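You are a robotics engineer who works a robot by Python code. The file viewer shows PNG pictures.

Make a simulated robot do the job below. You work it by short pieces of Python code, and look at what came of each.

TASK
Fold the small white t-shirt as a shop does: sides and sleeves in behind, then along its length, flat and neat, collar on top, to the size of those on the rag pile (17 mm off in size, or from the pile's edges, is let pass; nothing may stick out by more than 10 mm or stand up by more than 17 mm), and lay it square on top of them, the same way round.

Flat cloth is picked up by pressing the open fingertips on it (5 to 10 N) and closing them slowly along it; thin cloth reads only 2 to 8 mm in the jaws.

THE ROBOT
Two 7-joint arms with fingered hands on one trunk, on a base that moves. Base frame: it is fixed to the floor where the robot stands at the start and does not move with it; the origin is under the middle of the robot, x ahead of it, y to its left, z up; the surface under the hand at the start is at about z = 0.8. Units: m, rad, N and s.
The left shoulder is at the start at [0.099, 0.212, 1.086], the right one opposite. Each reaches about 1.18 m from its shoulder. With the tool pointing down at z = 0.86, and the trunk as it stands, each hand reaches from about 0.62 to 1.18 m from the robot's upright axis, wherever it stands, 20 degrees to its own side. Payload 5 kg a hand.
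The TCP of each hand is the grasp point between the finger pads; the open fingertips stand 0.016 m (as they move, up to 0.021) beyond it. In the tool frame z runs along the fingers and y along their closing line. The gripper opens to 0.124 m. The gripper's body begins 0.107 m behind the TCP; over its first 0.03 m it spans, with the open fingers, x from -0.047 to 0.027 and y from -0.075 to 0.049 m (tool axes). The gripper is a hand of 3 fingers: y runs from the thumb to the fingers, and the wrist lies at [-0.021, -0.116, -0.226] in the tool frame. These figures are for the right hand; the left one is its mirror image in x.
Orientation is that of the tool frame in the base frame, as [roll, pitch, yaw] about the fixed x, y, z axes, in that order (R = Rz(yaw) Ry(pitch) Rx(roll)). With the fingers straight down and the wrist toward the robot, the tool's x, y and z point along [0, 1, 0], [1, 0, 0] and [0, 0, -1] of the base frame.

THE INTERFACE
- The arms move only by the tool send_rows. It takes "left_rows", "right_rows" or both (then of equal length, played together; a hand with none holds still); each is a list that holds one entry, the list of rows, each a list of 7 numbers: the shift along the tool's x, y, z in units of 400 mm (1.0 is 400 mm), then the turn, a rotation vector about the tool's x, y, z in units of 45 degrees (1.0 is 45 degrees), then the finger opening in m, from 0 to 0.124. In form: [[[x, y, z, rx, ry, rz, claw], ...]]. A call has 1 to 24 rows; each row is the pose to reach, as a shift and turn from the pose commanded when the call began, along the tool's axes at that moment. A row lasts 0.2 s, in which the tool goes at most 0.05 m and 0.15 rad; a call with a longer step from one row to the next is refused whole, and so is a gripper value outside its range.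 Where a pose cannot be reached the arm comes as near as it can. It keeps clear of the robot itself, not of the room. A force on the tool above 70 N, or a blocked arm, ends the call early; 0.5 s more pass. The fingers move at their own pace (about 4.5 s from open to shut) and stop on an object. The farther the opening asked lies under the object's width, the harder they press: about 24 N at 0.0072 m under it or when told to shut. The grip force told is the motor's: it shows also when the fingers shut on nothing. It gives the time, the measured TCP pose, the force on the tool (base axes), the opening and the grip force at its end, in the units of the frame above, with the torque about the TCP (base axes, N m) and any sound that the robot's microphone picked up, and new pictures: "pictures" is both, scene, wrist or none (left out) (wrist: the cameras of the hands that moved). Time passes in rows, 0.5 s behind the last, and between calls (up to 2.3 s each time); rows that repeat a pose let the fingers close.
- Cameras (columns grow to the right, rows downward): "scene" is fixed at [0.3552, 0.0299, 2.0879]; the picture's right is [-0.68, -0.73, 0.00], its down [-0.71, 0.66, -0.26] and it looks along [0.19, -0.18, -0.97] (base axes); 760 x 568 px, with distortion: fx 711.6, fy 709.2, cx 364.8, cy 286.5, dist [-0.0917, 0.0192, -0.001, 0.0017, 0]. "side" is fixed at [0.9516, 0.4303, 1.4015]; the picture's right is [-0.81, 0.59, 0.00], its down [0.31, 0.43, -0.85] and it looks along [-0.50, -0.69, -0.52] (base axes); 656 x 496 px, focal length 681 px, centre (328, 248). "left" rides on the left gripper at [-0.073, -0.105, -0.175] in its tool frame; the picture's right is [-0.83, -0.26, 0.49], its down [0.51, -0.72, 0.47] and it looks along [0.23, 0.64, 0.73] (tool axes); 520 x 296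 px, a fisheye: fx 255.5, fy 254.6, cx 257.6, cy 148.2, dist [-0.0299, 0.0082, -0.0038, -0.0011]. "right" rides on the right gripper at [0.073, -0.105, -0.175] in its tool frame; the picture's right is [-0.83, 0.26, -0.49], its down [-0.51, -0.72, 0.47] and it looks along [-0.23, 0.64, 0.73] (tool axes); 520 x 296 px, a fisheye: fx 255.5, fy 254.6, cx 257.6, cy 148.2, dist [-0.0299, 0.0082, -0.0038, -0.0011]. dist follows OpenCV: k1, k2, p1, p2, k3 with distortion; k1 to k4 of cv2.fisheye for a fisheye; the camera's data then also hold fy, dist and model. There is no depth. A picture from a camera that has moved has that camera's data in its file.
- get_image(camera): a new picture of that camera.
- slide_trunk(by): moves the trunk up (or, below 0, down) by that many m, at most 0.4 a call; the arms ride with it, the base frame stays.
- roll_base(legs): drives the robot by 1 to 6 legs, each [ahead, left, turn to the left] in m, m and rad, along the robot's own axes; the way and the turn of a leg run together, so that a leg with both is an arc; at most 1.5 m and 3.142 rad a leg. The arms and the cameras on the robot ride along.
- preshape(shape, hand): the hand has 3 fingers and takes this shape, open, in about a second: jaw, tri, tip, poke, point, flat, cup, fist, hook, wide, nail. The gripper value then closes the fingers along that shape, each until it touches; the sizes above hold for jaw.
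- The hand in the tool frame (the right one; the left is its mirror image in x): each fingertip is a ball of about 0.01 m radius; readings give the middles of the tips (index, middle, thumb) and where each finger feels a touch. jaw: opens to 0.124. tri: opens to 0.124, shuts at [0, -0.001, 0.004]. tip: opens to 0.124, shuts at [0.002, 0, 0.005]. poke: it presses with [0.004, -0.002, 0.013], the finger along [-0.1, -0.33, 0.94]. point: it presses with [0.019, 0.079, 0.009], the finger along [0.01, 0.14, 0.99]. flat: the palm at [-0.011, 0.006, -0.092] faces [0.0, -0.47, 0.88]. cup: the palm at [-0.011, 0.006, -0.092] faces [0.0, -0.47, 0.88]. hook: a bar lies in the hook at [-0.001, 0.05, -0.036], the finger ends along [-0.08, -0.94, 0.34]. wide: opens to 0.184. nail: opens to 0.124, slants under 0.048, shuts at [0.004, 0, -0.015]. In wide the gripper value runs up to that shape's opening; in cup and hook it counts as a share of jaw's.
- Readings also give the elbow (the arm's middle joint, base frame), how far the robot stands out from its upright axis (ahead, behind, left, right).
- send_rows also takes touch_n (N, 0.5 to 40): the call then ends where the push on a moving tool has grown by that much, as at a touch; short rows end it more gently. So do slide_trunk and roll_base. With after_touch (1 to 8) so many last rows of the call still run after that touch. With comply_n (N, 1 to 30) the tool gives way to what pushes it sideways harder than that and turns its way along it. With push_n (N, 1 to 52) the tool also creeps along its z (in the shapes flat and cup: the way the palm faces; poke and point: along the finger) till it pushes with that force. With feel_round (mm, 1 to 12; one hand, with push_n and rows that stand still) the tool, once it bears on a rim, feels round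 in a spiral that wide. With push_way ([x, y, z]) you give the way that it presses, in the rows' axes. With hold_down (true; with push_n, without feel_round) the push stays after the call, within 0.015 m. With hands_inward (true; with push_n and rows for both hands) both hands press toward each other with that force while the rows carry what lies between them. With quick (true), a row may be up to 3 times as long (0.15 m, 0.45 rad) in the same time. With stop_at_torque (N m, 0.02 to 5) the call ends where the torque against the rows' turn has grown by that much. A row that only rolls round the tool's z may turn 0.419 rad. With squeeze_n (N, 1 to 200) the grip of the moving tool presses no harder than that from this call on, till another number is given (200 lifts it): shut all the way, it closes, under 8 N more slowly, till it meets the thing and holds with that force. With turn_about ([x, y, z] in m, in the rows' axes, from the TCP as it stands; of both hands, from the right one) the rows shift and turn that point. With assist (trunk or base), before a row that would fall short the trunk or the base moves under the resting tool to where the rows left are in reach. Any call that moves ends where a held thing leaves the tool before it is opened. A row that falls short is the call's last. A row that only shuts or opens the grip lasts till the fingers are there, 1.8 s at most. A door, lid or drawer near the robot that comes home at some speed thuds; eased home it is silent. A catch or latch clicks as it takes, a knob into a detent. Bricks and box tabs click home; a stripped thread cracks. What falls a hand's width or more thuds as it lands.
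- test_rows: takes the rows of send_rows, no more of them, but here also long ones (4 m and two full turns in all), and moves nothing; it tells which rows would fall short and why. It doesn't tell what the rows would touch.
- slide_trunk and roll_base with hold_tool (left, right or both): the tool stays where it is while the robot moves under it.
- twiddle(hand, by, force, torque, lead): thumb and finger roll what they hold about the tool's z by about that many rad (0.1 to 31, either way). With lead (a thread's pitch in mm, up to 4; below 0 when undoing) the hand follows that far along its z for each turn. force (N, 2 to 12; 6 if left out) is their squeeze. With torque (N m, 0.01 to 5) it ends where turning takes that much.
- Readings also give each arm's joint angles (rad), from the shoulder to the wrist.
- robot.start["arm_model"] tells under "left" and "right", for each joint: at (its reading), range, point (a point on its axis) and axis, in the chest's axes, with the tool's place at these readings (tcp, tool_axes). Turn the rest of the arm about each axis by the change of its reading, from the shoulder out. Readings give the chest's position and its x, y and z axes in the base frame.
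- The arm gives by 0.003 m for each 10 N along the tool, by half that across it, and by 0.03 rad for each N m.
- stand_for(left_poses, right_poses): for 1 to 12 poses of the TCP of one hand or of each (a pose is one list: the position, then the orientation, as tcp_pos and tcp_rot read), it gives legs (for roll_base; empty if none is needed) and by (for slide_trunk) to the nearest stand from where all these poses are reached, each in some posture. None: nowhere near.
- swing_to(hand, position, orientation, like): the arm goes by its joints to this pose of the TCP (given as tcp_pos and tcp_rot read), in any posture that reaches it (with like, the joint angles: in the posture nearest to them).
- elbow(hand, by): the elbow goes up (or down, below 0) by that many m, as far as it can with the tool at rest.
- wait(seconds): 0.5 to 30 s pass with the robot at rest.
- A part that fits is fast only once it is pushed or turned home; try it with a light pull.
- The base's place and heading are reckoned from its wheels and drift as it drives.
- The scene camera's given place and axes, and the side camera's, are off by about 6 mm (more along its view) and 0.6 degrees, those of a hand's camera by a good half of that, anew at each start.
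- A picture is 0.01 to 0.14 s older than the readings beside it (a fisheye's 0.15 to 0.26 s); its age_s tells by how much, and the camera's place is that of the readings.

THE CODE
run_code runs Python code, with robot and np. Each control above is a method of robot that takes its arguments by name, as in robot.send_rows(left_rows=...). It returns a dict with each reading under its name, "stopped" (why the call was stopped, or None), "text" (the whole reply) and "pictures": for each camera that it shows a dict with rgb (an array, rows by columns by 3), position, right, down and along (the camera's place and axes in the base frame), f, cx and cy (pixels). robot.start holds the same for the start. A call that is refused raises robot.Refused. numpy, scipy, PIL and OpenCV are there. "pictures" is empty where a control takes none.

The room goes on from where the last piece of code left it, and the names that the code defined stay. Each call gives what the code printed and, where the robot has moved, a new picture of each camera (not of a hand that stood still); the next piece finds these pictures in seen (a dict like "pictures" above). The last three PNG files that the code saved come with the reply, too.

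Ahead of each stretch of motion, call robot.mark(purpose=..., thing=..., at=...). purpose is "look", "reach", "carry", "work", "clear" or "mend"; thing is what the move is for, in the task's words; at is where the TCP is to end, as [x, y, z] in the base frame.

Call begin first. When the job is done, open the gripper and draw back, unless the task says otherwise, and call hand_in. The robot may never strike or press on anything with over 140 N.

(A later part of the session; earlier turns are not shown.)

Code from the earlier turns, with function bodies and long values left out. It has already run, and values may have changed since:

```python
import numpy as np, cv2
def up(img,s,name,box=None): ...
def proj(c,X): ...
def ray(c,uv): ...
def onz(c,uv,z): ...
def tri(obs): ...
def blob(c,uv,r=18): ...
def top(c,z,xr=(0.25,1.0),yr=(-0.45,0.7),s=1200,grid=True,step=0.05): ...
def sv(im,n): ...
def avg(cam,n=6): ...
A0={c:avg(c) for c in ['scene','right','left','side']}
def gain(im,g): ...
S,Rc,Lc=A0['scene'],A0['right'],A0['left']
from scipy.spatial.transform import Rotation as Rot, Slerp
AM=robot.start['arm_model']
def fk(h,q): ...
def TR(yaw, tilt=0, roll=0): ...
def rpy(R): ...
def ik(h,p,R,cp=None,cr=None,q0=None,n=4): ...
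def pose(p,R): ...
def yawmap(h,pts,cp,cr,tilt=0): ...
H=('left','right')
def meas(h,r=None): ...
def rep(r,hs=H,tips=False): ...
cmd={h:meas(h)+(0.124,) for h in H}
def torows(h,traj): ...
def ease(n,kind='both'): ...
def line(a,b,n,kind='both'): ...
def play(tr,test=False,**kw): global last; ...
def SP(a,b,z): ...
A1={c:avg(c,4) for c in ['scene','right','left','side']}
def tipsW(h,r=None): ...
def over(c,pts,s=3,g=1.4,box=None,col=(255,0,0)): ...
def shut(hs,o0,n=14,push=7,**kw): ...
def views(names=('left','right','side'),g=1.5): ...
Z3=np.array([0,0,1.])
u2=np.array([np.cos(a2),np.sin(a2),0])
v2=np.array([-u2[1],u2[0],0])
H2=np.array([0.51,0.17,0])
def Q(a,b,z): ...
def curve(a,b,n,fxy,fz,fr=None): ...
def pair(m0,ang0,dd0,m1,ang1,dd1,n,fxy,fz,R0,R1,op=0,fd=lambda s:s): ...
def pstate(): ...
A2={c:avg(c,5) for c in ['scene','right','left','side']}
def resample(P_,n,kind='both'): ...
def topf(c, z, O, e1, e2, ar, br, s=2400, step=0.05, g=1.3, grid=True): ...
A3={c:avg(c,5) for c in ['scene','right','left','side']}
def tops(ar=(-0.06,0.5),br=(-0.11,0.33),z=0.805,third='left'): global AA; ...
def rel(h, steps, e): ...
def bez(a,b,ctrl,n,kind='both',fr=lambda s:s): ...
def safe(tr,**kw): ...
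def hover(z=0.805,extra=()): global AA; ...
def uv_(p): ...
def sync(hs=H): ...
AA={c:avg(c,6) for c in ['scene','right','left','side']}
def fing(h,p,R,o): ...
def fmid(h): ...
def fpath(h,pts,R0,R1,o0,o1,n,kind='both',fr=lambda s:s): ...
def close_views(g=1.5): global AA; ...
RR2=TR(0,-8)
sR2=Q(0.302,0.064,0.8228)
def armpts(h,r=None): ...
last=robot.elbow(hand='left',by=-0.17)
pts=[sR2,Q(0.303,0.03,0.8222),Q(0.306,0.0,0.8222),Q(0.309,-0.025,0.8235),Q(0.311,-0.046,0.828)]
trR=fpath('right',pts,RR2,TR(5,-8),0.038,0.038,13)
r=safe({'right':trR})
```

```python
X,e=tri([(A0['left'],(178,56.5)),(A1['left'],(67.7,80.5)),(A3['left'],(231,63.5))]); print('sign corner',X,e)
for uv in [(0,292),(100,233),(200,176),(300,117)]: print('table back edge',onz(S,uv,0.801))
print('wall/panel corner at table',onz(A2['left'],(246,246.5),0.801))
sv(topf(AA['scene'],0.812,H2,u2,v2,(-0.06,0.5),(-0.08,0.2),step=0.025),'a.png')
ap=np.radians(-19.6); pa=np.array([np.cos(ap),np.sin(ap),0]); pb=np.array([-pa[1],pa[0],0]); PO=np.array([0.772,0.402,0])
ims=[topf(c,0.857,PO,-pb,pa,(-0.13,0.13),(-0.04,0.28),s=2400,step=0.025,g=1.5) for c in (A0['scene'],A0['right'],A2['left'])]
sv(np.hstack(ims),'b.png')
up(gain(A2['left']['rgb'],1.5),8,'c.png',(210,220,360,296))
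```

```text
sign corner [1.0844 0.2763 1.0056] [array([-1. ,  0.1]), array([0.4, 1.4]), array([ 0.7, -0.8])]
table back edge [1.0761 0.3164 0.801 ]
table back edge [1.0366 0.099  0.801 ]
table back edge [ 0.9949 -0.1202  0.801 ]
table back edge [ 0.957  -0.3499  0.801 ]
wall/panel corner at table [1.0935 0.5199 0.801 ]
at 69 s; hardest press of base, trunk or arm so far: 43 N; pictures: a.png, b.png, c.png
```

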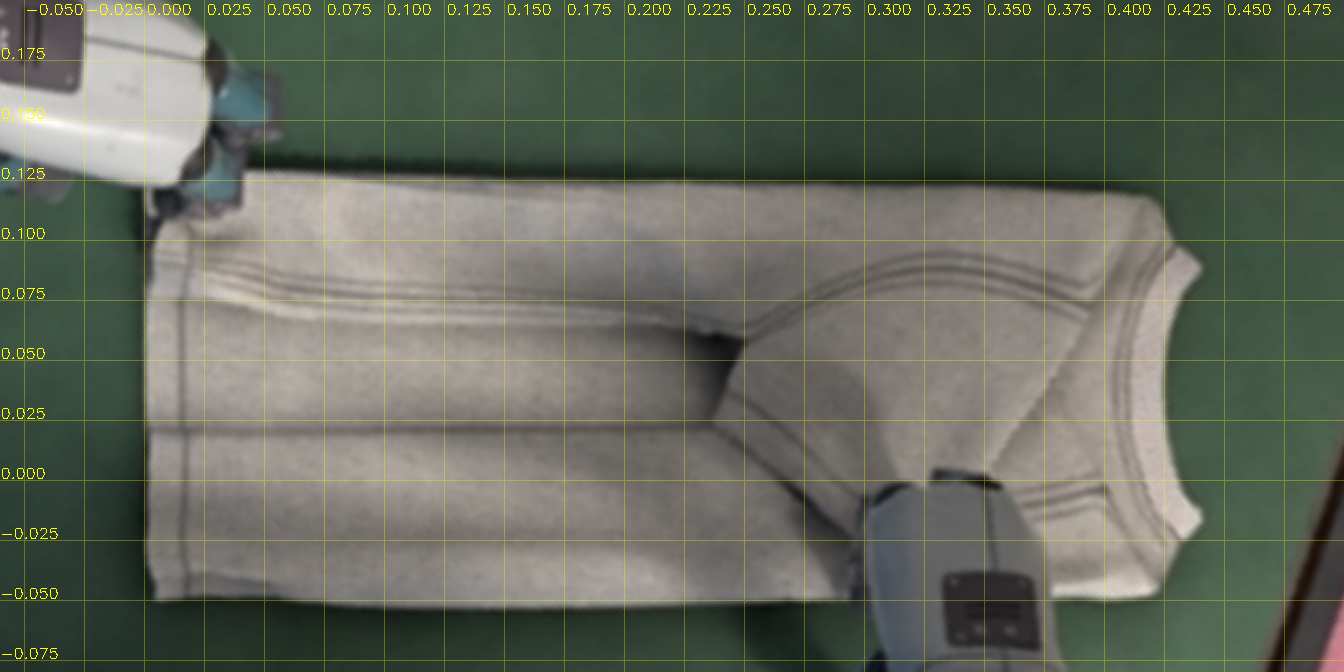

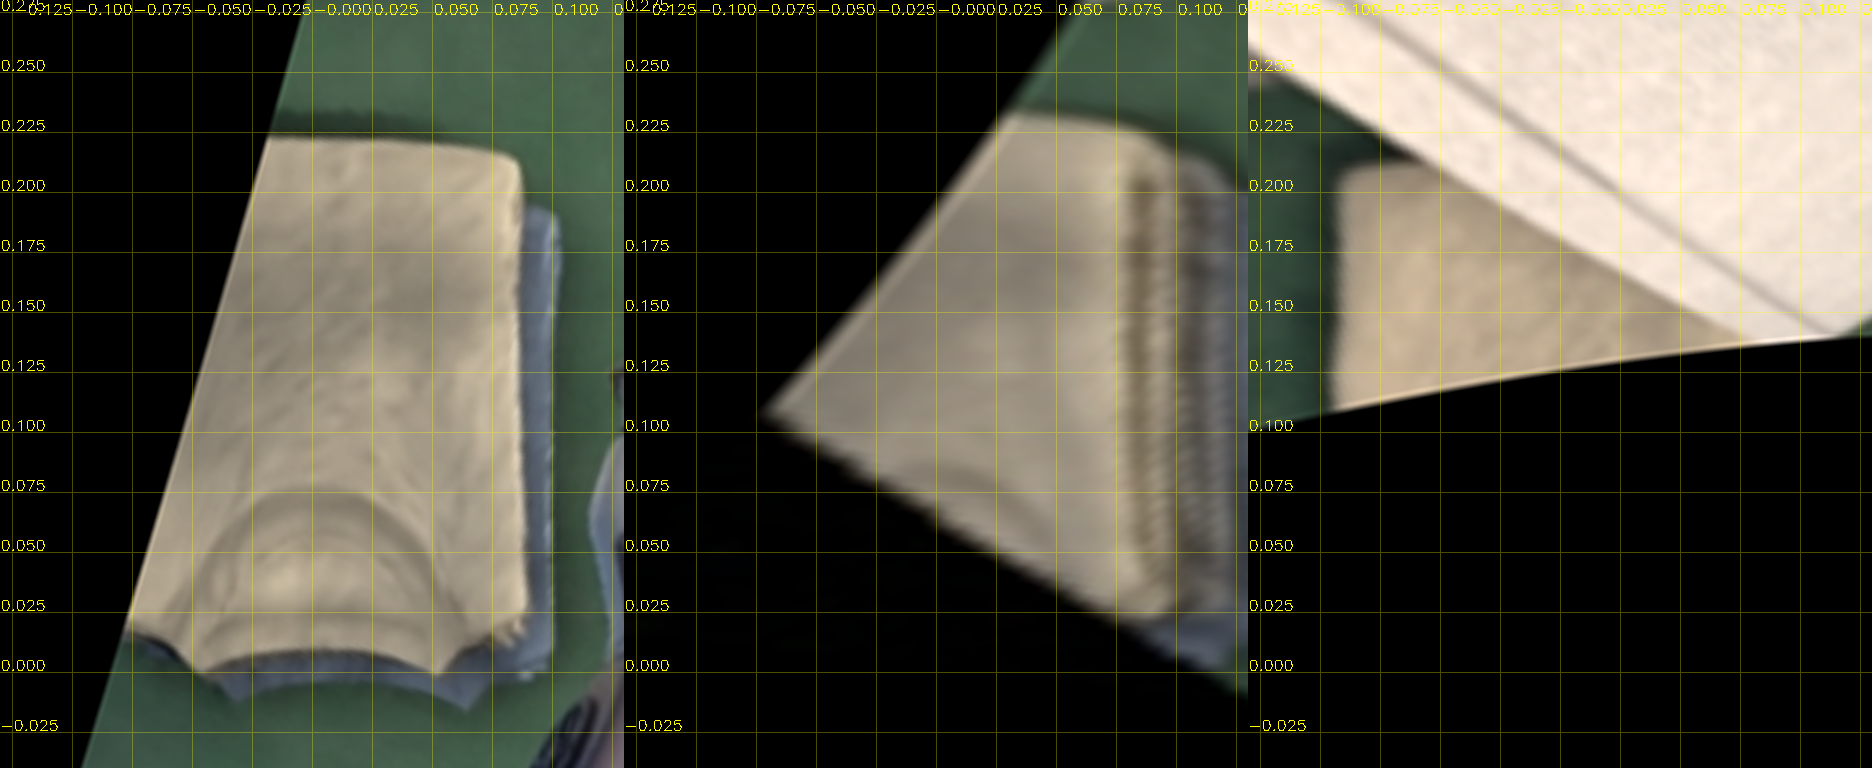

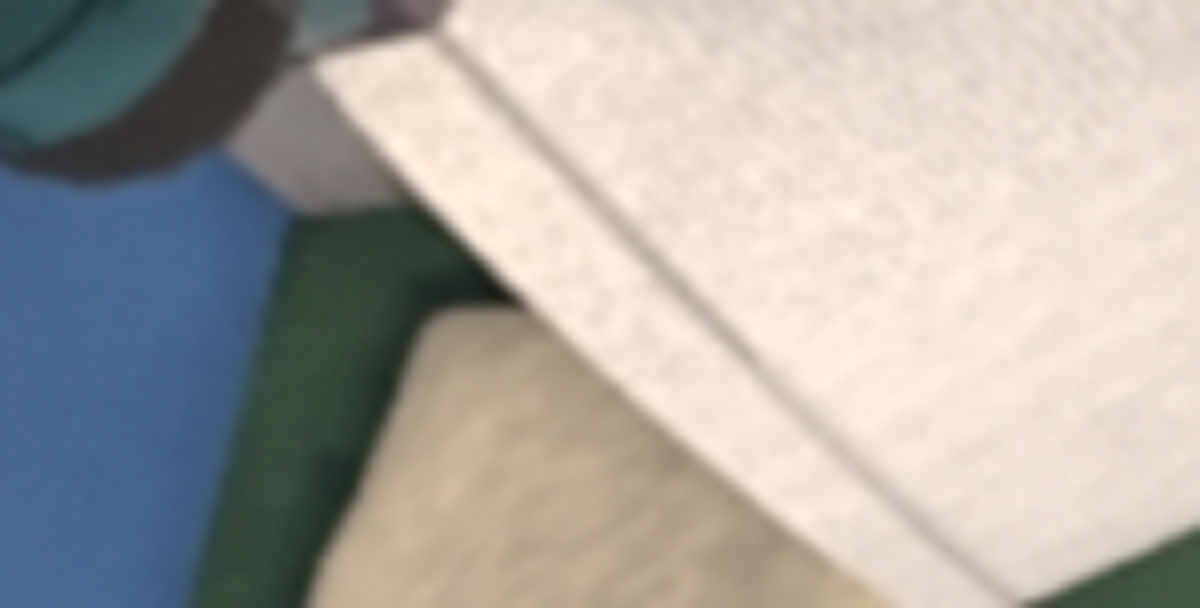

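```python
def fkJ(h,q):
    m=AM[h]; R=np.eye(3); t=np.zeros(3); pts=[]; ax=[]
    for i in range(7):
        p=np.array(m['point'][i]); a=np.array(m['axis'][i]); a=a/np.linalg.norm(a)
        pts.append(R@p+t); ax.append(R@a)
        Ri=cv2.Rodrigues(a*(q[i]-m['at'][i]))[0]
        t=t+R@(p-Ri@p); R=R@Ri
    p=R@np.array(m['tcp'])+t; Rt=R@np.array(m['tool_axes']).T
    J=np.array([np.r_[np.cross(a,p-x),a] for a,x in zip(ax,pts)]).T
    return p,Rt,pts,J
def simik(h,q,traj,cp,cr,w=np.ones(7)):
    q=np.array(q,float); rg=np.array(AM[h]['range']); out=[]
    for p,R,_ in traj:
        pl=cr.T@(np.array(p)-cp); Rl=cr.T@R
        for it in range(12):
            a,B,pts,J=fkJ(h,q); e=np.r_[pl-a,cv2.Rodrigues(Rl@B.T)[0].ravel()]
            if np.linalg.norm(e)<2e-3 and it: break
            Wd=w.copy()
            for k in range(3):
                dq=Wd*(J.T@np.linalg.solve((J*Wd)@J.T+1e-4*np.eye(6),e)); dq*=min(1,0.1/abs(dq).max())
                bad=((q+dq<rg[:,0])|(q+dq>rg[:,1]))&(Wd>0)
                if not bad.any(): break
                Wd[bad]=0
            q=np.clip(q+dq,rg[:,0],rg[:,1])
        out.append((q.copy(),np.array([cr@x+cp for x in pts]),np.linalg.norm(e)))
    return out
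cp=np.array(last['chest position']); cr=np.array(last['chest axes']).T
def t_(h,q,a,b,qe):
    o=simik(h,q,line(a,b,20),cp,cr); print(h,o[-1][0].round(2),o[-1][1][3].round(3),'\n  true',qe,(cr@fk(h,qe)[2][3]+cp).round(3))
t_('left',[1.278,0.845,-0.81,2.171,0.733,-1.639,0.967],([0.667,0.183,1.025],TR(0),0),([0.7935,0.1133,0.8618],TR(-9),0),[1.225,0.616,-0.953,1.717,0.581,-1.26,0.73])
t_('right',[0.194,1.89,0.206,2.267,1.269,-0.934,0.976],([0.587,-0.378,1.123],TR(0),0),([0.7328,-0.2578,0.8615],TR(-9),0),[-0.829,2.388,0.637,1.909,0.7,-0.791,1.824])
t_('left',[1.178,0.607,-0.96,1.672,0.545,-1.194,0.723],([0.793,0.118,0.819],TR(-9),0),([0.843,0.208,1.184],TR(10,20),0),[1.511,0.695,-0.789,1.881,0.469,-1.557,0.902])
t_('left',[1.045,0.782,-0.929,2.059,0.384,-1.494,1.152],([0.6696,0.173,0.846],TR(10),0),([0.6165,0.1997,0.8848],TR(-80),0),[1.152,0.988,-0.902,1.902,1.573,-1.138,-0.724])
```

```text
left [ 1.23  0.62 -0.96  1.72  0.58 -1.26  0.73] [0.375 0.465 1.026] 
  true [1.225, 0.616, -0.953, 1.717, 0.581, -1.26, 0.73] [0.373 0.464 1.024]
right [-0.82  2.39  0.63  1.91  0.71 -0.79  1.82] [ 0.412 -0.523  1.381] 
  true [-0.829, 2.388, 0.637, 1.909, 0.7, -0.791, 1.824] [ 0.412 -0.524  1.379]
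left [ 1.5   0.68 -0.77  1.88  0.46 -1.57  0.89] [0.416 0.494 1.132] 
  true [1.511, 0.695, -0.789, 1.881, 0.469, -1.557, 0.902] [0.415 0.499 1.137]
left [ 1.24  1.02 -1.02  1.9   1.61 -1.08 -0.72] [0.278 0.603 1.113] 
  true [1.152, 0.988, -0.902, 1.902, 1.573, -1.138, -0.724] [0.272 0.596 1.09 ]
at 69 s; hardest press of base, trunk or arm so far: 43 N; pictures: none, as the robot has not moved
```

```python
print('ankle',tri([(A3['scene'],(472,516)),(A3['side'],(528,400))]))
print('cuff',tri([(A3['scene'],(511,541)),(A3['side'],(550,357))]))
up(gain(A3['scene']['rgb'],1.6),4,'a.png',(380,400,760,568))
up(gain(A0['side']['rgb'],1.6),3,'b.png',(400,130,656,496))
up(gain(AA['left']['rgb'],1.8),6,'c.png',(400,0,520,240))
def PP(a,b,z): return PO+a*pa+b*pb+z*Z3
for tl in (-20,-10,0):
    r=robot.stand_for(left_poses=[pose(PP(0.205,0.06,0.89),TR(-25,tl)),pose(PP(0.0,0.06,1.09),TR(-5,-10))],right_poses=[pose(PP(0.205,-0.068,0.89),TR(10,tl)),pose(PP(0.0,-0.068,1.09),TR(30,-10))])
    print(tl,r['text'])
```

```text
ankle (array([ 0.1418, -0.0793,  0.5371]), [array([ 0.2, -1.2]), array([1.5, 0.3])])
cuff (array([ 0.0592, -0.102 ,  0.5783]), [array([ 0.5, -2.7]), array([3.2, 0.6])])
-20 legs: [[0.225, 0.15, 0.0]]
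by: 0.0
-10 legs: [[0.15, 0.15, 0.0]]
by: 0.0
0 legs: [[0.15, 0.15, 0.0]]
by: 0.0
at 69 s; hardest press of base, trunk or arm so far: 43 N; pictures: scene, side, a.png, b.png, c.png
```

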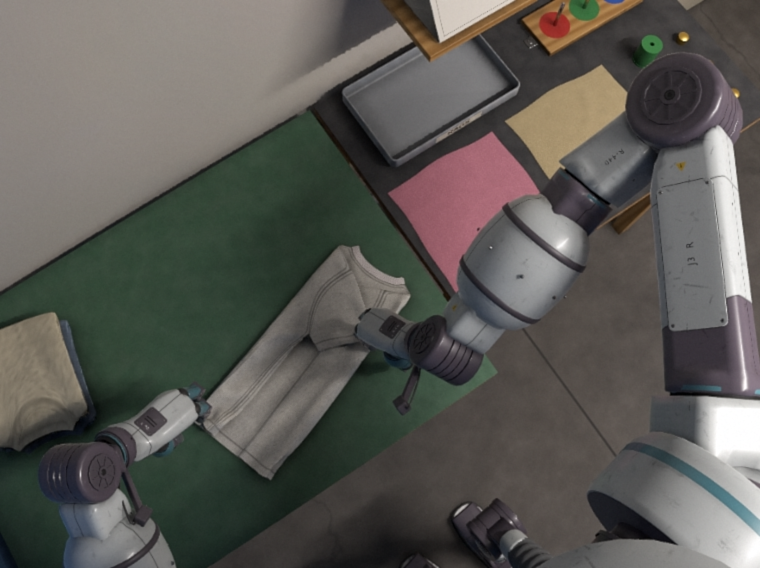

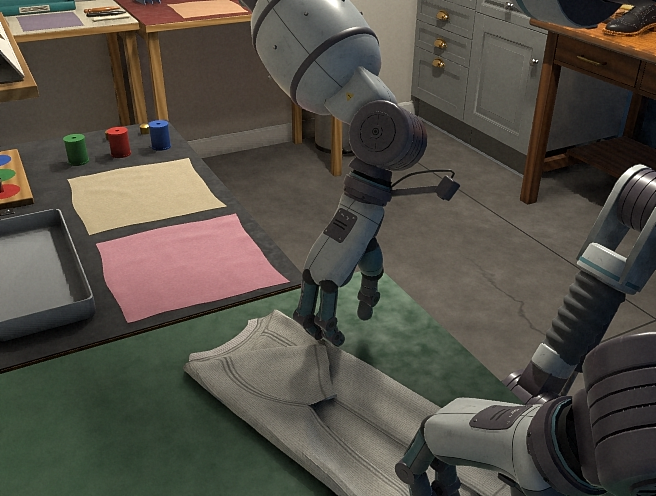

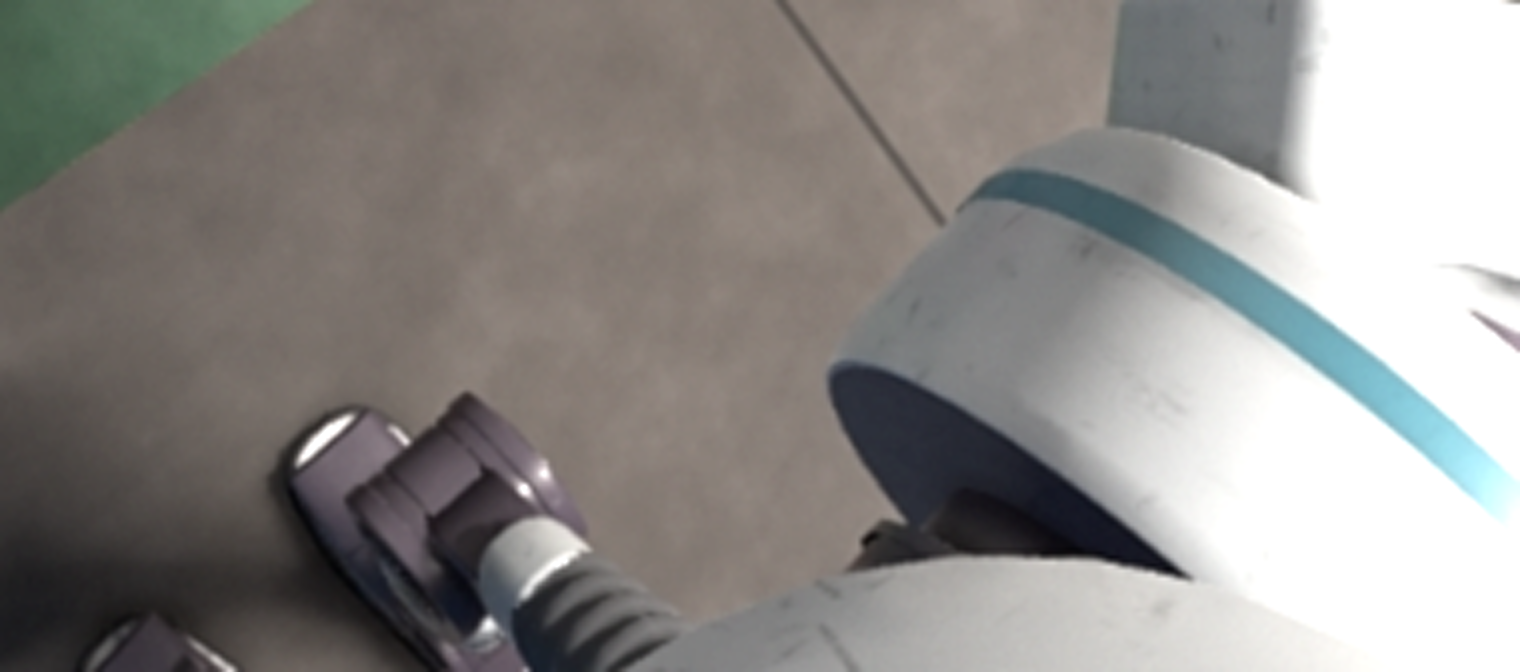

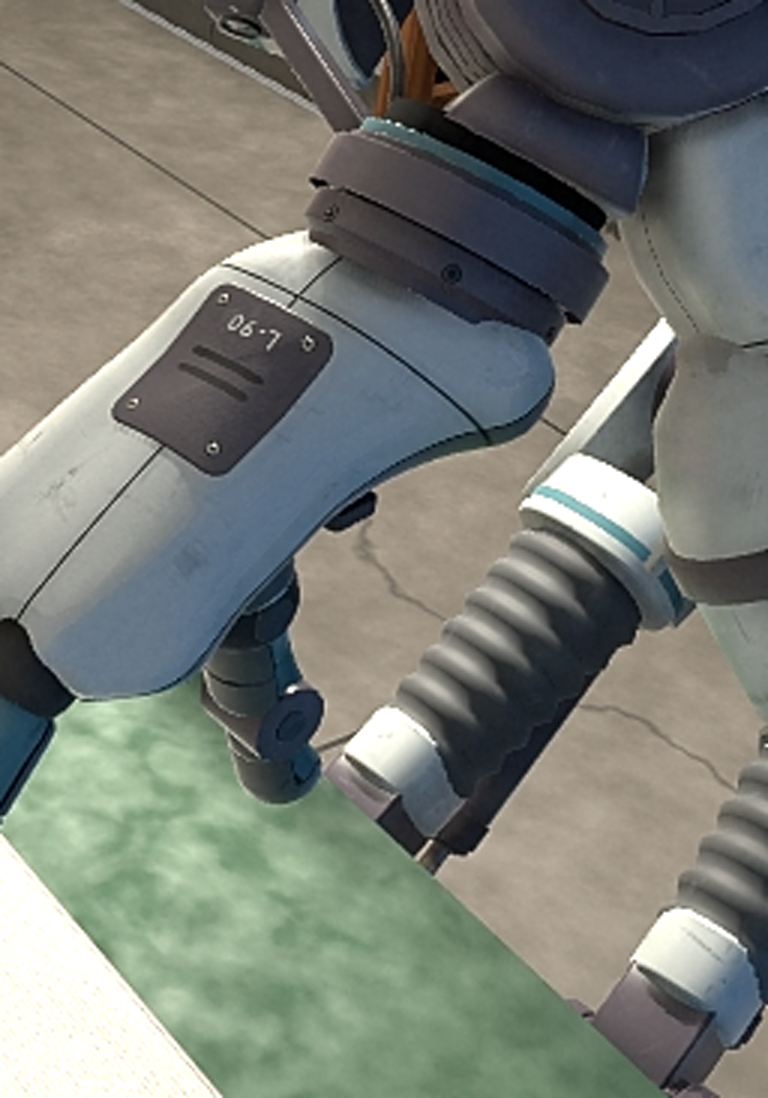

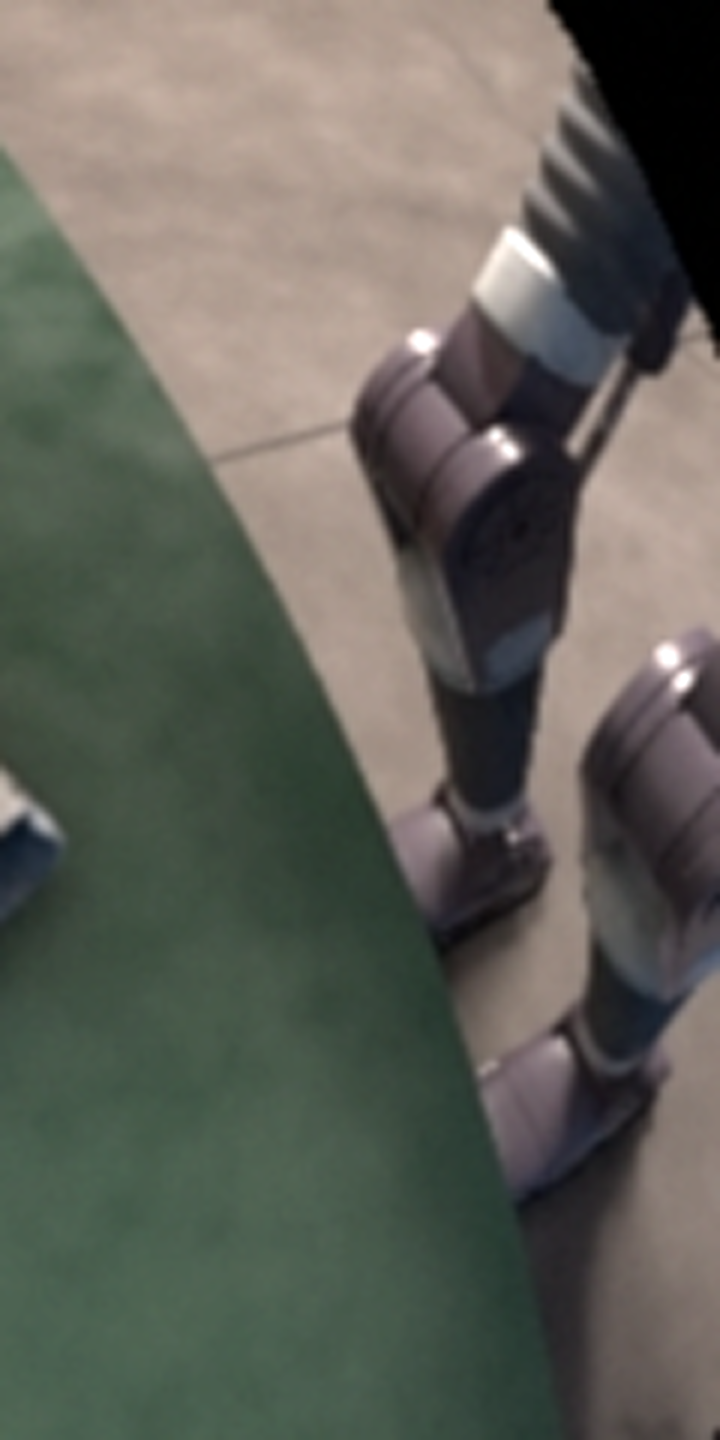

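```python
CP0=np.array([0.0407,0.0021,1.2923]); CR0=Rot.from_euler('y',np.arcsin(0.39)).as_matrix()
def chest(b):
    Rz=Rot.from_euler('z',b[2],degrees=True).as_matrix(); return Rz@CP0+[b[0],b[1],0],Rz@CR0
def spheres(h,pts,p,R):
    sh,el,j5,wr=pts[1],pts[3],pts[4],pts[5]; d=(j5-wr)/np.linalg.norm(j5-wr); sg=1 if h=='right' else -1
    S_=[((sh+el)/2,0.075),(el,0.085),((el+j5)/2,0.07),(j5,0.065),(wr+0.185*d,0.08),(wr+0.08*d,0.05),(wr,0.062)]
    S_+=[(p+R@np.array([sg*x,y,z]),r_) for x,y,z,r_ in [(-0.018,-0.075,-0.175,0.045),(-0.01,-0.03,-0.135,0.04),(-0.005,0.02,-0.105,0.032),(-0.003,0.025,-0.04,0.025),(0.073,-0.105,-0.175,0.024),(0.035,-0.095,-0.175,0.012)]]
    return np.array([s[0] for s in S_]),np.array([s[1] for s in S_])
nP=np.array([-0.153,-0.988,0]); nW=np.array([-0.987,0.163,0])
def clear(C,r_):
    dp=(C-[0.71,0.579,0])@nP; al=np.maximum(0,0.27-C[:,0]); dp=np.where(dp>0,np.hypot(dp,al),np.where(al>0,al,dp))-r_
    dw=(C-[1.086,0.276,0])@nW-r_
    ox=np.maximum(0,0.37+0.155*C[:,1]-C[:,0]); dt=(np.hypot(ox,np.maximum(0,C[:,2]-0.801))-r_)[:9]
    return dp.min(),dw.min(),dt.min()
def mutual(a,b): return (np.linalg.norm(a[0][:,None]-b[0][None],axis=2)-a[1][:,None]-b[1][None]).min()
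def swivel(h,q,p,R,cp,cr,step=0.06,n=45):
    rg=np.array(AM[h]['range']); out=[]; pl=cr.T@(p-cp); Rl=cr.T@R
    for sgn in (1,-1):
        qq=np.array(q,float); prev=None; lst=[]
        for i in range(n):
            for it in range(3):
                a,B,pts,J=fkJ(h,qq); e=np.r_[pl-a,cv2.Rodrigues(Rl@B.T)[0].ravel()]
                qq=qq+J.T@np.linalg.solve(J@J.T+1e-5*np.eye(6),e)
            mg=min((qq-rg[:,0]).min(),(rg[:,1]-qq).min())
            if np.linalg.norm(e)<3e-3: lst.append((qq.copy(),np.array([cr@x+cp for x in pts]),mg))
            nv=np.linalg.svd(J)[2][-1]
            if prev is None: nv=nv*sgn*np.sign(nv[2])
            elif nv@prev<0: nv=-nv
            prev=nv; qq=qq+step*nv
        out=(lst[::-1]+out) if sgn<0 else lst
    return out
QN=[1.2,0.6,-0.9,1.7,0.6,-1.3,0.7]
def best(h,p,R,b):
    cp,cr=chest(b); o=simik(h,QN,[(p,R,0)]*5,cp,cr)[-1]
    res=[]
    for q,pts,mg in swivel(h,o[0],p,R,cp,cr,0.12,16):
        c=clear(*spheres(h,pts,p,R)); res.append((min(min(c),mg*0.25),q,pts[3],c,mg))
    return max(res,key=lambda x:x[0]) if res else None
print('sign check',[np.array(fk(h,QN)[0]).round(2) for h in H])
for b in [(0.12,0,0),(0.16,0,0),(0.16,0,10),(0.2,0,10),(0.18,-0.04,15),(0.2,0.0,20),(0.14,0.06,0)]:
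    s=str(b)
    for h,p,R in [('left',PP(0,0.06,1.09),TR(0,15)),('left',PP(0.1,0.06,1.0),TR(-10,0)),('left',PP(0.205,0.06,0.89),TR(-22,-18)),('right',PP(0.205,-0.068,0.89),TR(10,-18))]:
        x=best(h,p,R,b); s+='\n   '+h+(' none' if x is None else ' %.3f el %s c %s mg %.2f'%(x[0],x[2].round(2),np.round(x[3],3),x[4]))
    print(s)
```

```text
sign check [array([ 0.86,  0.12, -0.11]), array([ 0.86, -0.12, -0.11])]
(0.12, 0, 0)
   left 0.029 el [0.34 0.5  0.94] c [0.029 0.282 0.088] mg 0.40
   left 0.039 el [0.43 0.45 0.95] c [0.039 0.169 0.062] mg 0.33
   left 0.035 el [0.52 0.46 1.06] c [0.037 0.035 0.172] mg 0.51
   right 0.058 el [ 0.64 -0.1   1.25] c [0.192 0.058 0.187] mg 0.24
(0.16, 0, 0)
   left -0.037 el [0.3  0.59 1.57] c [-0.037  0.282  0.372] mg 0.31
   left 0.039 el [0.44 0.45 0.93] c [0.039 0.169 0.046] mg 0.28
   left 0.035 el [0.53 0.46 1.02] c [0.037 0.035 0.132] mg 0.42
   right 0.058 el [ 0.69 -0.1   1.31] c [0.192 0.058 0.187] mg 0.24
(0.16, 0, 10)
   left 0.041 el [0.38 0.45 0.91] c [0.049 0.282 0.041] mg 0.29
   left 0.039 el [0.43 0.44 0.94] c [0.039 0.169 0.058] mg 0.31
   left 0.035 el [0.52 0.46 1.05] c [0.038 0.035 0.163] mg 0.49
   right 0.058 el [ 0.73 -0.12  1.32] c [0.192 0.058 0.187] mg 0.44
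(0.2, 0, 10)
   left 0.033 el [0.37 0.49 0.91] c [0.033 0.282 0.053] mg 0.30
   left 0.039 el [0.45 0.44 0.92] c [0.039 0.169 0.039] mg 0.25
   left 0.035 el [0.53 0.46 1.01] c [0.04  0.035 0.121] mg 0.39
   right 0.058 el [ 0.77 -0.13  1.33] c [0.192 0.058 0.187] mg 0.46
(0.18, -0.04, 15)
   left 0.049 el [0.36 0.44 0.92] c [0.049 0.282 0.055] mg 0.33
   left 0.039 el [0.42 0.43 0.96] c [0.039 0.169 0.072] mg 0.35
   left 0.035 el [0.52 0.45 1.08] c [0.039 0.035 0.187] mg 0.56
   right 0.058 el [ 0.76 -0.14  1.32] c [0.192 0.058 0.187] mg 0.46
(0.2, 0.0, 20)
   left 0.045 el [0.37 0.46 0.91] c [0.047 0.282 0.045] mg 0.30
   left 0.039 el [0.43 0.45 0.94] c [0.039 0.169 0.058] mg 0.31
   left 0.035 el [0.52 0.46 1.04] c [0.04  0.035 0.158] mg 0.48
   right 0.058 el [ 0.8  -0.15  1.33] c [0.192 0.058 0.187] mg 0.48
(0.14, 0.06, 0)
   left 0.026 el [0.38 0.51 0.91] c [0.026 0.282 0.04 ] mg 0.28
   left 0.035 el [0.45 0.46 0.92] c [0.039 0.169 0.035] mg 0.24
   left 0.035 el [0.54 0.47 1.  ] c [0.036 0.035 0.118] mg 0.38
   right 0.058 el [ 0.67 -0.09  1.32] c [0.192 0.058 0.187] mg 0.34
at 69 s; hardest press of base, trunk or arm so far: 43 N; pictures: none, as the robot has not moved
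```

```python
def chain(keys,n=8):
    out=[]
    for a,b in zip(keys[:-1],keys[1:]): out+=line(a,b,n,'lin')
    return out
K=lambda p,R:(np.array(p,float),R,0)
keysR=[K(Q(0.02,-0.024,0.89),TR(100,-6)),K(Q(0.025,-0.024,0.82),TR(100,-6)),K(Q(0.22,-0.024,0.97),TR(100,10)),K(Q(0.405,-0.024,0.84),TR(100,30)),K(Q(0.45,-0.024,0.88),TR(100,30)),K(Q(0.35,-0.024,0.92),TR(25,10)),K(Q(0.25,-0.024,0.87),TR(-50,0)),K(Q(0.26,-0.024,0.825),TR(-50,0)),K(Q(0.38,-0.0,1.07),TR(-50,10))]
keysL=[K(Q(0.02,0.103,0.89),TR(-80,6)),K(Q(0.025,0.103,0.82),TR(-80,6)),K(Q(0.22,0.103,0.97),TR(-80,-10)),K(Q(0.405,0.103,0.84),TR(-80,-30)),K(Q(0.45,0.103,0.88),TR(-80,-30)),K(Q(0.33,0.12,0.90),TR(-82,-10)),K(Q(0.25,0.103,0.87),TR(-85,0)),K(Q(0.26,0.103,0.825),TR(-85,0)),K(Q(0.38,0.127,1.07),TR(-85,10))]
cp,cr=chest((0.0013,-0.0021,0))
def evalpath(qs,trajs,cp,cr,n=8,verbose=True):
    o={h:simik(h,qs[h],trajs[h],cp,cr) for h in H}; rows=[]
    for i in range(len(trajs['left'])):
        sp={h:spheres(h,o[h][i][1],*trajs[h][i][:2]) for h in H}
        mg={h:min((o[h][i][0]-np.array(AM[h]['range'])[:,0]).min(),(np.array(AM[h]['range'])[:,1]-o[h][i][0]).min()) for h in H}
        rows.append(list(clear(*sp['left']))+list(clear(*sp['right']))[1:]+[mutual(sp['left'],sp['right']),mg['left'],mg['right'],-o['left'][i][2],-o['right'][i][2]])
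    rows=np.array(rows)
    if verbose:
        print('   Lpanel Lwall Ltab Rwall Rtab mutual mgL mgR errL errR')
        for k in range(0,len(rows),n):
            j=min(k+n,len(rows))-1; print(k//n,rows[k:k+n].min(0).round(3),o['left'][j][1][3].round(2),o['right'][j][1][3].round(2))
    return {h:o[h][-1][0] for h in H},rows
o=simik('right',[1.2,0.6,-0.9,2.0,1.5,-1.3,-0.7],[keysR[0]]*6,cp,cr)[-1]
cands=[c for c in swivel('right',o[0],*keysR[0][:2],cp,cr,0.3,6) if c[2]>0.1]
for q,pts,mg in cands:
    qe,rows=evalpath({'left':last['left_joint angles'],'right':q},{'left':chain(keysL,6),'right':chain(keysR,6)},cp,cr,verbose=False)
    print(q.round(2),pts[3].round(2),rows.min(0).round(3))
```

```text
[ 2.05  0.35 -2.02  1.99  1.56 -0.62 -0.16] [ 0.52 -0.35  1.31] [ 0.118  0.219  0.042  0.272  0.101  0.007  0.182  0.004 -0.001 -0.013]
[ 1.9   0.4  -1.85  1.99  1.47 -0.79 -0.17] [ 0.51 -0.37  1.24] [ 0.118  0.219  0.042  0.272  0.101  0.007  0.182  0.001 -0.001 -0.002]
[ 1.74  0.43 -1.67  1.99  1.4  -0.95 -0.2 ] [ 0.5  -0.38  1.18] [ 0.118  0.219  0.042  0.272  0.101  0.007  0.182  0.001 -0.001 -0.002]
[ 1.57  0.43 -1.49  1.99  1.33 -1.1  -0.24] [ 0.48 -0.38  1.11] [ 0.118  0.219  0.042  0.272  0.101  0.007  0.182  0.004 -0.001 -0.002]
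[ 1.41  0.41 -1.32  1.99  1.25 -1.26 -0.29] [ 0.45 -0.37  1.05] [ 0.118  0.219  0.042  0.272  0.065  0.007  0.182  0.002 -0.001 -0.002]
[ 1.26  0.36 -1.15  1.99  1.17 -1.41 -0.35] [ 0.42 -0.35  0.99] [ 0.118  0.219  0.042  0.272  0.03   0.007  0.182  0.001 -0.001 -0.002]
[ 1.26  0.36 -1.15  1.99  1.17 -1.41 -0.35] [ 0.42 -0.35  0.99] [ 0.118  0.219  0.042  0.272  0.03   0.007  0.182  0.001 -0.001 -0.002]
[ 1.11  0.28 -0.99  1.99  1.08 -1.56 -0.42] [ 0.38 -0.32  0.94] [ 0.118  0.219  0.042  0.272  0.03   0.007  0.182  0.001 -0.001 -0.002]
[ 0.98  0.18 -0.84  1.99  0.98 -1.71 -0.51] [ 0.34 -0.27  0.9 ] [ 0.118  0.219  0.042  0.272 -0.002  0.007  0.182  0.003 -0.001 -0.002]
[ 0.87  0.07 -0.71  1.99  0.85 -1.85 -0.62] [ 0.3  -0.22  0.87] [ 0.118  0.219  0.042  0.272 -0.009  0.007  0.182  0.029 -0.001 -0.001]
at 69 s; hardest press of base, trunk or arm so far: 43 N; pictures: none, as the robot has not moved
```

```python
qR=cands[2][0]
qe,rows=evalpath({'left':last['left_joint angles'],'right':qR},{'left':chain(keysL,6),'right':chain(keysR,6)},cp,cr,n=6)
print(qe)
o=simik('right',qR,chain(keysR,6),cp,cr)
for i in range(5,len(o),6): print(o[i][0].round(2))
```

```text
Lpanel Lwall Ltab Rwall Rtab mutual mgL mgR errL errR
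0 [ 0.118  0.406  0.077  0.391  0.116  0.054  0.427  0.532 -0.    -0.   ] [0.22 0.44 0.89] [ 0.49 -0.38  1.14]
1 [ 0.138  0.324  0.063  0.368  0.141  0.054  0.182  0.421 -0.    -0.   ] [0.4  0.3  0.96] [ 0.35 -0.58  1.2 ]
2 [ 0.257  0.234  0.076  0.287  0.101  0.054  0.19   0.332 -0.    -0.002] [0.44 0.12 1.  ] [ 0.25 -0.63  1.14]
3 [ 0.405  0.219  0.123  0.272  0.108  0.054  0.186  0.303 -0.    -0.   ] [0.45 0.08 1.04] [ 0.24 -0.64  1.16]
4 [ 0.305  0.227  0.074  0.317  0.152  0.067  0.246  0.097 -0.    -0.002] [0.41 0.23 0.96] [ 0.22 -0.65  1.19]
5 [ 0.237  0.277  0.046  0.413  0.164  0.007  0.362  0.015 -0.001 -0.002] [0.35 0.31 0.91] [ 0.46 -0.44  1.16]
6 [ 0.238  0.314  0.045  0.414  0.119  0.007  0.453  0.026 -0.    -0.   ] [0.34 0.3  0.9 ] [ 0.45 -0.45  1.14]
7 [ 0.257  0.261  0.042  0.389  0.159  0.01   0.392  0.001 -0.    -0.002] [0.45 0.2  1.  ] [ 0.41 -0.53  1.35]
{'left': array([ 1.2699,  0.0176, -0.5454,  1.6052,  1.0755, -1.6149, -0.5068]), 'right': array([ 2.1764,  0.8096, -1.8265,  2.3655,  1.026 , -2.0006,  2.3307])}
[ 1.66  0.43 -1.73  1.93  1.32 -0.88 -0.25]
[ 1.69  0.96 -1.5   2.09  1.93 -0.88 -0.84]
[ 1.29  1.13 -1.33  1.66  2.53 -1.09 -1.78]
[ 1.33  1.18 -1.31  1.65  2.56 -1.18 -1.77]
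[ 1.38  1.25 -1.39  2.42  0.49 -0.91  1.01]
[ 1.69  0.58 -1.76  2.23  0.81 -1.99  2.52]
[ 1.65  0.59 -1.82  2.19  0.73 -1.93  2.51]
[ 2.18  0.81 -1.83  2.37  1.03 -2.    2.33]
at 69 s; hardest press of base, trunk or arm so far: 43 N; pictures: none, as the robot has not moved
```

```python
for nm,p,R in [('pinch',Q(0.25,-0.024,0.825),TR(-50,3)),('pinch roll',Q(0.25,-0.024,0.825),TR(-50,3,8)),('pinch roll-',Q(0.25,-0.024,0.825),TR(-50,3,-8)),('lift',Q(0.33,0.10,1.07),TR(-40,0))]:
    q=simik('right',[1.65,0.59,-1.82,2.19,0.73,-1.9,2.51],[(p,R,0)]*4,cp,cr)[-1][0]
    print(nm,R[:,2].round(2))
    for q,pts,mg in swivel('right',q,p,R,cp,cr,0.25,7): print('  ',q.round(2),pts[3].round(2),'%.2f'%mg)
```

```text
pinch [ 0.03 -0.04 -1.  ]
   [ 2.32  0.05 -2.57  2.18  1.16 -1.27  3.05] [ 0.52 -0.21  1.42] -0.05
   [ 2.23  0.17 -2.47  2.18  1.1  -1.42  2.98] [ 0.53 -0.27  1.38] 0.02
   [ 2.13  0.28 -2.36  2.18  1.04 -1.56  2.9 ] [ 0.53 -0.32  1.33] 0.10
   [ 2.02  0.37 -2.24  2.18  0.97 -1.68  2.82] [ 0.52 -0.36  1.29] 0.18
   [ 1.9   0.44 -2.11  2.18  0.89 -1.79  2.74] [ 0.5  -0.39  1.24] 0.21
   [ 1.78  0.5  -1.98  2.18  0.81 -1.9   2.65] [ 0.49 -0.41  1.19] 0.11
   [ 1.65  0.54 -1.84  2.18  0.72 -1.98  2.55] [ 0.46 -0.43  1.14] 0.02
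   [ 1.65  0.54 -1.84  2.18  0.72 -1.98  2.55] [ 0.46 -0.43  1.14] 0.02
   [ 1.52  0.56 -1.7   2.18  0.62 -2.06  2.44] [ 0.44 -0.44  1.1 ] -0.05
   [ 1.39  0.57 -1.57  2.18  0.51 -2.12  2.33] [ 0.41 -0.44  1.05] -0.11
   [ 1.27  0.56 -1.44  2.18  0.4  -2.17  2.21] [ 0.39 -0.44  1.01] -0.16
   [ 1.15  0.54 -1.31  2.18  0.27 -2.2   2.08] [ 0.36 -0.43  0.98] -0.20
   [ 1.04  0.51 -1.2   2.18  0.15 -2.23  1.95] [ 0.33 -0.42  0.94] -0.22
   [ 0.94  0.47 -1.08  2.18  0.01 -2.24  1.81] [ 0.3  -0.4   0.91] -0.23
pinch roll [ 0.14  0.05 -0.99]
   [ 2.3   0.07 -2.59  2.24  0.99 -1.3   3.22] [ 0.52 -0.23  1.41] -0.22
   [ 2.22  0.2  -2.49  2.24  0.94 -1.43  3.13] [ 0.53 -0.28  1.37] -0.12
   [ 2.12  0.31 -2.38  2.24  0.88 -1.56  3.03] [ 0.52 -0.33  1.33] -0.03
   [ 2.01  0.4  -2.26  2.24  0.82 -1.67  2.93] [ 0.51 -0.37  1.28] 0.07
   [ 1.89  0.48 -2.14  2.24  0.75 -1.77  2.83] [ 0.5  -0.41  1.23] 0.17
   [ 1.77  0.54 -2.    2.24  0.67 -1.86  2.72] [ 0.48 -0.43  1.18] 0.15
   [ 1.64  0.58 -1.86  2.24  0.58 -1.93  2.62] [ 0.45 -0.45  1.14] 0.07
   [ 1.64  0.58 -1.86  2.24  0.58 -1.93  2.62] [ 0.45 -0.45  1.14] 0.07
   [ 1.5   0.61 -1.72  2.24  0.49 -2.    2.5 ] [ 0.43 -0.46  1.09] 0.01
   [ 1.37  0.62 -1.59  2.24  0.39 -2.04  2.39] [ 0.4  -0.46  1.05] -0.04
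   [ 1.24  0.61 -1.45  2.24  0.29 -2.08  2.27] [ 0.37 -0.46  1.01] -0.08
   [ 1.12  0.59 -1.32  2.24  0.18 -2.11  2.14] [ 0.34 -0.45  0.98] -0.10
   [ 1.    0.56 -1.19  2.24  0.07 -2.12  2.01] [ 0.31 -0.44  0.94] -0.12
   [ 0.88  0.51 -1.07  2.24 -0.05 -2.12  1.87] [ 0.28 -0.42  0.91] -0.12
pinch roll- [-0.07 -0.13 -0.99]
   [ 2.35 -0.03 -2.59  2.11  1.34 -1.21  2.89] [ 0.52 -0.18  1.43] -0.02
   [ 2.27  0.09 -2.49  2.11  1.28 -1.37  2.85] [ 0.53 -0.23  1.4 ] 0.08
   [ 2.18  0.2  -2.38  2.11  1.21 -1.52  2.8 ] [ 0.53 -0.28  1.35] 0.18
   [ 2.07  0.3  -2.26  2.11  1.13 -1.65  2.74] [ 0.53 -0.33  1.31] 0.27
   [ 1.96  0.38 -2.14  2.11  1.05 -1.78  2.67] [ 0.52 -0.36  1.26] 0.23
   [ 1.83  0.44 -2.01  2.11  0.96 -1.9   2.59] [ 0.5  -0.39  1.21] 0.11
   [ 1.71  0.48 -1.87  2.11  0.87 -2.    2.51] [ 0.48 -0.4   1.16] 0.01
   [ 1.71  0.48 -1.87  2.11  0.87 -2.    2.51] [ 0.48 -0.4   1.16] 0.01
   [ 1.58  0.51 -1.74  2.11  0.77 -2.09  2.42] [ 0.46 -0.41  1.11] -0.08
   [ 1.46  0.52 -1.61  2.11  0.66 -2.16  2.31] [ 0.44 -0.42  1.07] -0.16
   [ 1.34  0.52 -1.48  2.11  0.53 -2.23  2.2 ] [ 0.41 -0.42  1.03] -0.22
   [ 1.23  0.5  -1.36  2.11  0.4  -2.27  2.08] [ 0.39 -0.41  0.99] -0.27
   [ 1.12  0.48 -1.24  2.11  0.27 -2.31  1.95] [ 0.36 -0.4   0.96] -0.30
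   [ 1.02  0.44 -1.14  2.11  0.12 -2.33  1.81] [ 0.33 -0.39  0.93] -0.32
lift [ 0.  0. -1.]
   [ 2.76  0.39 -2.5   2.1   1.39 -1.14  2.25] [ 0.4  -0.37  1.58] 0.07
   [ 2.66  0.49 -2.37  2.1   1.33 -1.28  2.22] [ 0.41 -0.42  1.54] 0.20
   [ 2.55  0.58 -2.23  2.1   1.27 -1.41  2.18] [ 0.42 -0.45  1.49] 0.34
   [ 2.42  0.65 -2.08  2.1   1.21 -1.54  2.14] [ 0.43 -0.47  1.44] 0.41
   [ 2.29  0.69 -1.92  2.1   1.15 -1.65  2.1 ] [ 0.43 -0.49  1.4 ] 0.36
   [ 2.16  0.72 -1.76  2.1   1.09 -1.75  2.05] [ 0.44 -0.5   1.35] 0.26
   [ 2.02  0.73 -1.6   2.1   1.02 -1.85  1.99] [ 0.44 -0.5   1.3 ] 0.16
   [ 2.02  0.73 -1.6   2.1   1.02 -1.85  1.99] [ 0.44 -0.5   1.3 ] 0.16
   [ 1.88  0.73 -1.44  2.1   0.95 -1.94  1.92] [ 0.44 -0.5   1.25] 0.07
   [ 1.75  0.71 -1.29  2.1   0.86 -2.03  1.85] [ 0.44 -0.5   1.21] -0.02
   [ 1.62  0.67 -1.14  2.1   0.77 -2.11  1.76] [ 0.44 -0.48  1.16] -0.10
   [ 1.51  0.62 -1.    2.1   0.66 -2.18  1.66] [ 0.43 -0.47  1.12] -0.17
   [ 1.41  0.56 -0.88  2.1   0.53 -2.24  1.55] [ 0.43 -0.44  1.08] -0.23
   [ 1.32  0.49 -0.77  2.1   0.4  -2.29  1.42] [ 0.42 -0.41  1.04] -0.28
at 69 s; hardest press of base, trunk or arm so far: 43 N; pictures: none, as the robot has not moved
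```

```python
up1=(cmd['right'][0]+0.10*Z3+0.02*v2,TR(20,0),0.035)
q0=simik('right',last['right_joint angles'],line(cmd['right'],up1,5),cp,cr)[-1][0]; print(q0.round(2))
for zz in (0.92,):
    tgt=(Q(0.03,-0.024,zz),TR(100,-6),0.035)
    for c in (cands[0],cands[1],cands[3]):
        q1=simik('right',c[0],[tgt]*3,cp,cr)[-1][0]; print('q1',q1.round(2))
        spL=spheres('left',armpts('left'),*meas('left'))
        for s in np.linspace(0,1,9):
            a,B,pts,J=fkJ('right',q0+(q1-q0)*s); p=cr@a+cp; R=cr@B; pw=np.array([cr@x+cp for x in pts]); sp=spheres('right',pw,p,R)
            d=tgt[0]-up1[0]; d/=np.linalg.norm(d); off=np.linalg.norm(np.cross(p-up1[0],d))
            print('  %.2f'%s,p.round(2),'off %.2f'%off,R[:,2].round(2),'el',pw[3].round(2),'low %.3f'%(sp[0][:,2]-sp[1]).min(),'mut %.2f'%mutual(sp,spL))
```

```text
[-0.75  2.22  0.72  2.48  0.55 -0.94  1.59]
q1 [ 2.09  0.38 -1.99  2.02  1.61 -0.65 -0.18]
  0.00 [ 0.51 -0.14  0.94] off 0.00 [ 0.  0. -1.] el [ 0.35 -0.58  1.38] low 0.952 mut 0.27
  0.12 [ 0.53 -0.3   0.95] off 0.01 [-0.02 -0.11 -0.99] el [ 0.23 -0.64  1.4 ] low 0.965 mut 0.42
  0.25 [ 0.52 -0.38  0.94] off 0.02 [-0.07 -0.03 -1.  ] el [ 0.13 -0.68  1.35] low 0.951 mut 0.48
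  0.38 [ 0.51 -0.35  0.9 ] off 0.05 [-0.11  0.15 -0.98] el [ 0.09 -0.69  1.25] low 0.913 mut 0.49
  0.50 [ 0.52 -0.24  0.88] off 0.06 [-0.15  0.33 -0.93] el [ 0.13 -0.67  1.15] low 0.890 mut 0.38
  0.62 [ 0.53 -0.09  0.9 ] off 0.05 [-0.21  0.41 -0.89] el [ 0.23 -0.62  1.09] low 0.906 mut 0.23
  0.75 [0.52 0.04 0.93] off 0.02 [-0.24  0.35 -0.9 ] el [ 0.35 -0.55  1.1 ] low 0.940 mut 0.10
  0.88 [0.49 0.13 0.94] off 0.02 [-0.18  0.16 -0.97] el [ 0.46 -0.46  1.19] low 0.953 mut 0.07
  1.00 [0.49 0.14 0.92] off 0.00 [ 0.02 -0.1  -0.99] el [ 0.51 -0.36  1.32] low 0.932 mut 0.07
q1 [ 1.94  0.43 -1.82  2.02  1.52 -0.81 -0.19]
  0.00 [ 0.51 -0.14  0.94] off 0.00 [ 0.  0. -1.] el [ 0.35 -0.58  1.38] low 0.952 mut 0.27
  0.12 [ 0.54 -0.3   0.95] off 0.02 [-0.01 -0.12 -0.99] el [ 0.24 -0.64  1.4 ] low 0.966 mut 0.41
  0.25 [ 0.52 -0.38  0.94] off 0.01 [-0.07 -0.08 -0.99] el [ 0.14 -0.68  1.36] low 0.953 mut 0.48
  0.38 [ 0.51 -0.37  0.9 ] off 0.05 [-0.12  0.07 -0.99] el [ 0.09 -0.69  1.26] low 0.913 mut 0.49
  0.50 [ 0.52 -0.28  0.87] off 0.07 [-0.16  0.23 -0.96] el [ 0.12 -0.67  1.16] low 0.882 mut 0.42
  0.62 [ 0.53 -0.14  0.87] off 0.07 [-0.2   0.32 -0.93] el [ 0.2  -0.63  1.09] low 0.886 mut 0.28
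  0.75 [ 0.53 -0.    0.9 ] off 0.04 [-0.23  0.28 -0.93] el [ 0.32 -0.56  1.08] low 0.917 mut 0.13
  0.88 [0.5  0.1  0.92] off 0.01 [-0.17  0.13 -0.98] el [ 0.43 -0.48  1.14] low 0.940 mut 0.06
  1.00 [0.49 0.14 0.92] off 0.00 [ 0.02 -0.1  -0.99] el [ 0.51 -0.38  1.26] low 0.932 mut 0.07
q1 [ 1.61  0.45 -1.47  2.02  1.37 -1.13 -0.23]
  0.00 [ 0.51 -0.14  0.94] off 0.00 [ 0.  0. -1.] el [ 0.35 -0.58  1.38] low 0.952 mut 0.27
  0.12 [ 0.54 -0.3   0.95] off 0.02 [ 0.01 -0.15 -0.99] el [ 0.24 -0.64  1.4 ] low 0.966 mut 0.41
  0.25 [ 0.52 -0.4   0.94] off 0.01 [-0.06 -0.16 -0.98] el [ 0.15 -0.68  1.35] low 0.955 mut 0.48
  0.38 [ 0.5  -0.41  0.9 ] off 0.06 [-0.14 -0.07 -0.99] el [ 0.09 -0.69  1.27] low 0.913 mut 0.50
  0.50 [ 0.5  -0.35  0.86] off 0.09 [-0.2   0.06 -0.98] el [ 0.1  -0.67  1.16] low 0.868 mut 0.47
  0.62 [ 0.52 -0.22  0.84] off 0.10 [-0.23  0.14 -0.96] el [ 0.16 -0.63  1.08] low 0.852 mut 0.35
  0.75 [ 0.53 -0.08  0.86] off 0.08 [-0.23  0.14 -0.96] el [ 0.26 -0.57  1.03] low 0.873 mut 0.20
  0.88 [0.52 0.05 0.9 ] off 0.04 [-0.16  0.04 -0.99] el [ 0.38 -0.48  1.05] low 0.910 mut 0.08
  1.00 [0.49 0.14 0.92] off 0.00 [ 0.02 -0.1  -0.99] el [ 0.48 -0.39  1.13] low 0.932 mut 0.07
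at 69 s; hardest press of base, trunk or arm so far: 43 N; pictures: none, as the robot has not moved
```

```python
robot.mark(purpose='reach',thing='small white t-shirt',at=tgt[0].tolist())
r=safe({'right':line(cmd['right'],up1,4)})
last=robot.swing_to(hand='right',position=tgt[0].tolist(),orientation=rpy(tgt[1]),like=[2.02,0.41,-1.9,2.02,1.57,-0.73,-0.18])
cmd['right']=(tgt[0],tgt[1],0.035)
rep(last,tips=True); print(last['right_joint angles'],last['right_elbow'],tgt[0])
AA={c:avg(c,5) for c in ['scene','right','left','side']}
sv(np.vstack([topf(AA[c],0.806,H2,u2,v2,(-0.06,0.26),(-0.08,0.16),s=2400,step=0.025) for c in ('left','right')]),'a.png')
sv(topf(AA['scene'],0.808,H2,u2,v2,(-0.06,0.5),(-0.08,0.2),step=0.025),'b.png')
up(gain(AA['right']['rgb'],1.5),3,'c.png')
```

```text
t 80.1 stopped None
  left [0.6164 0.1991 0.8849] yaw -80.1 z [ 0.002 -0.001 -1.   ] F [0.0, 0.3, 1.1] op 0.0305 gf 0.1 [[-0.0095, 0.024, 0.0053], [0.0147, 0.0233, 0.0052], [0.0002, -0.0265, 0.0047]]
  right [0.4921 0.1361 0.9199] yaw 99.9 z [ 0.017 -0.096 -0.995] F [-0.7, 1.0, 0.3] op 0.0356 gf 0.0 [[0.0086, 0.027, 0.0049], [-0.0153, 0.0268, 0.0047], [0.0, -0.0287, 0.0038]]
   {'hardest press of base, trunk or arm so far': '43 N'}
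[1.96, 0.429, -1.852, 2.018, 1.536, -0.778, -0.187] [0.5089, -0.3789, 1.2708] [0.4916 0.1363 0.92  ]
at 80 s; hardest press of base, trunk or arm so far: 43 N; pictures: scene, right, side, a.png, b.png, c.png
```

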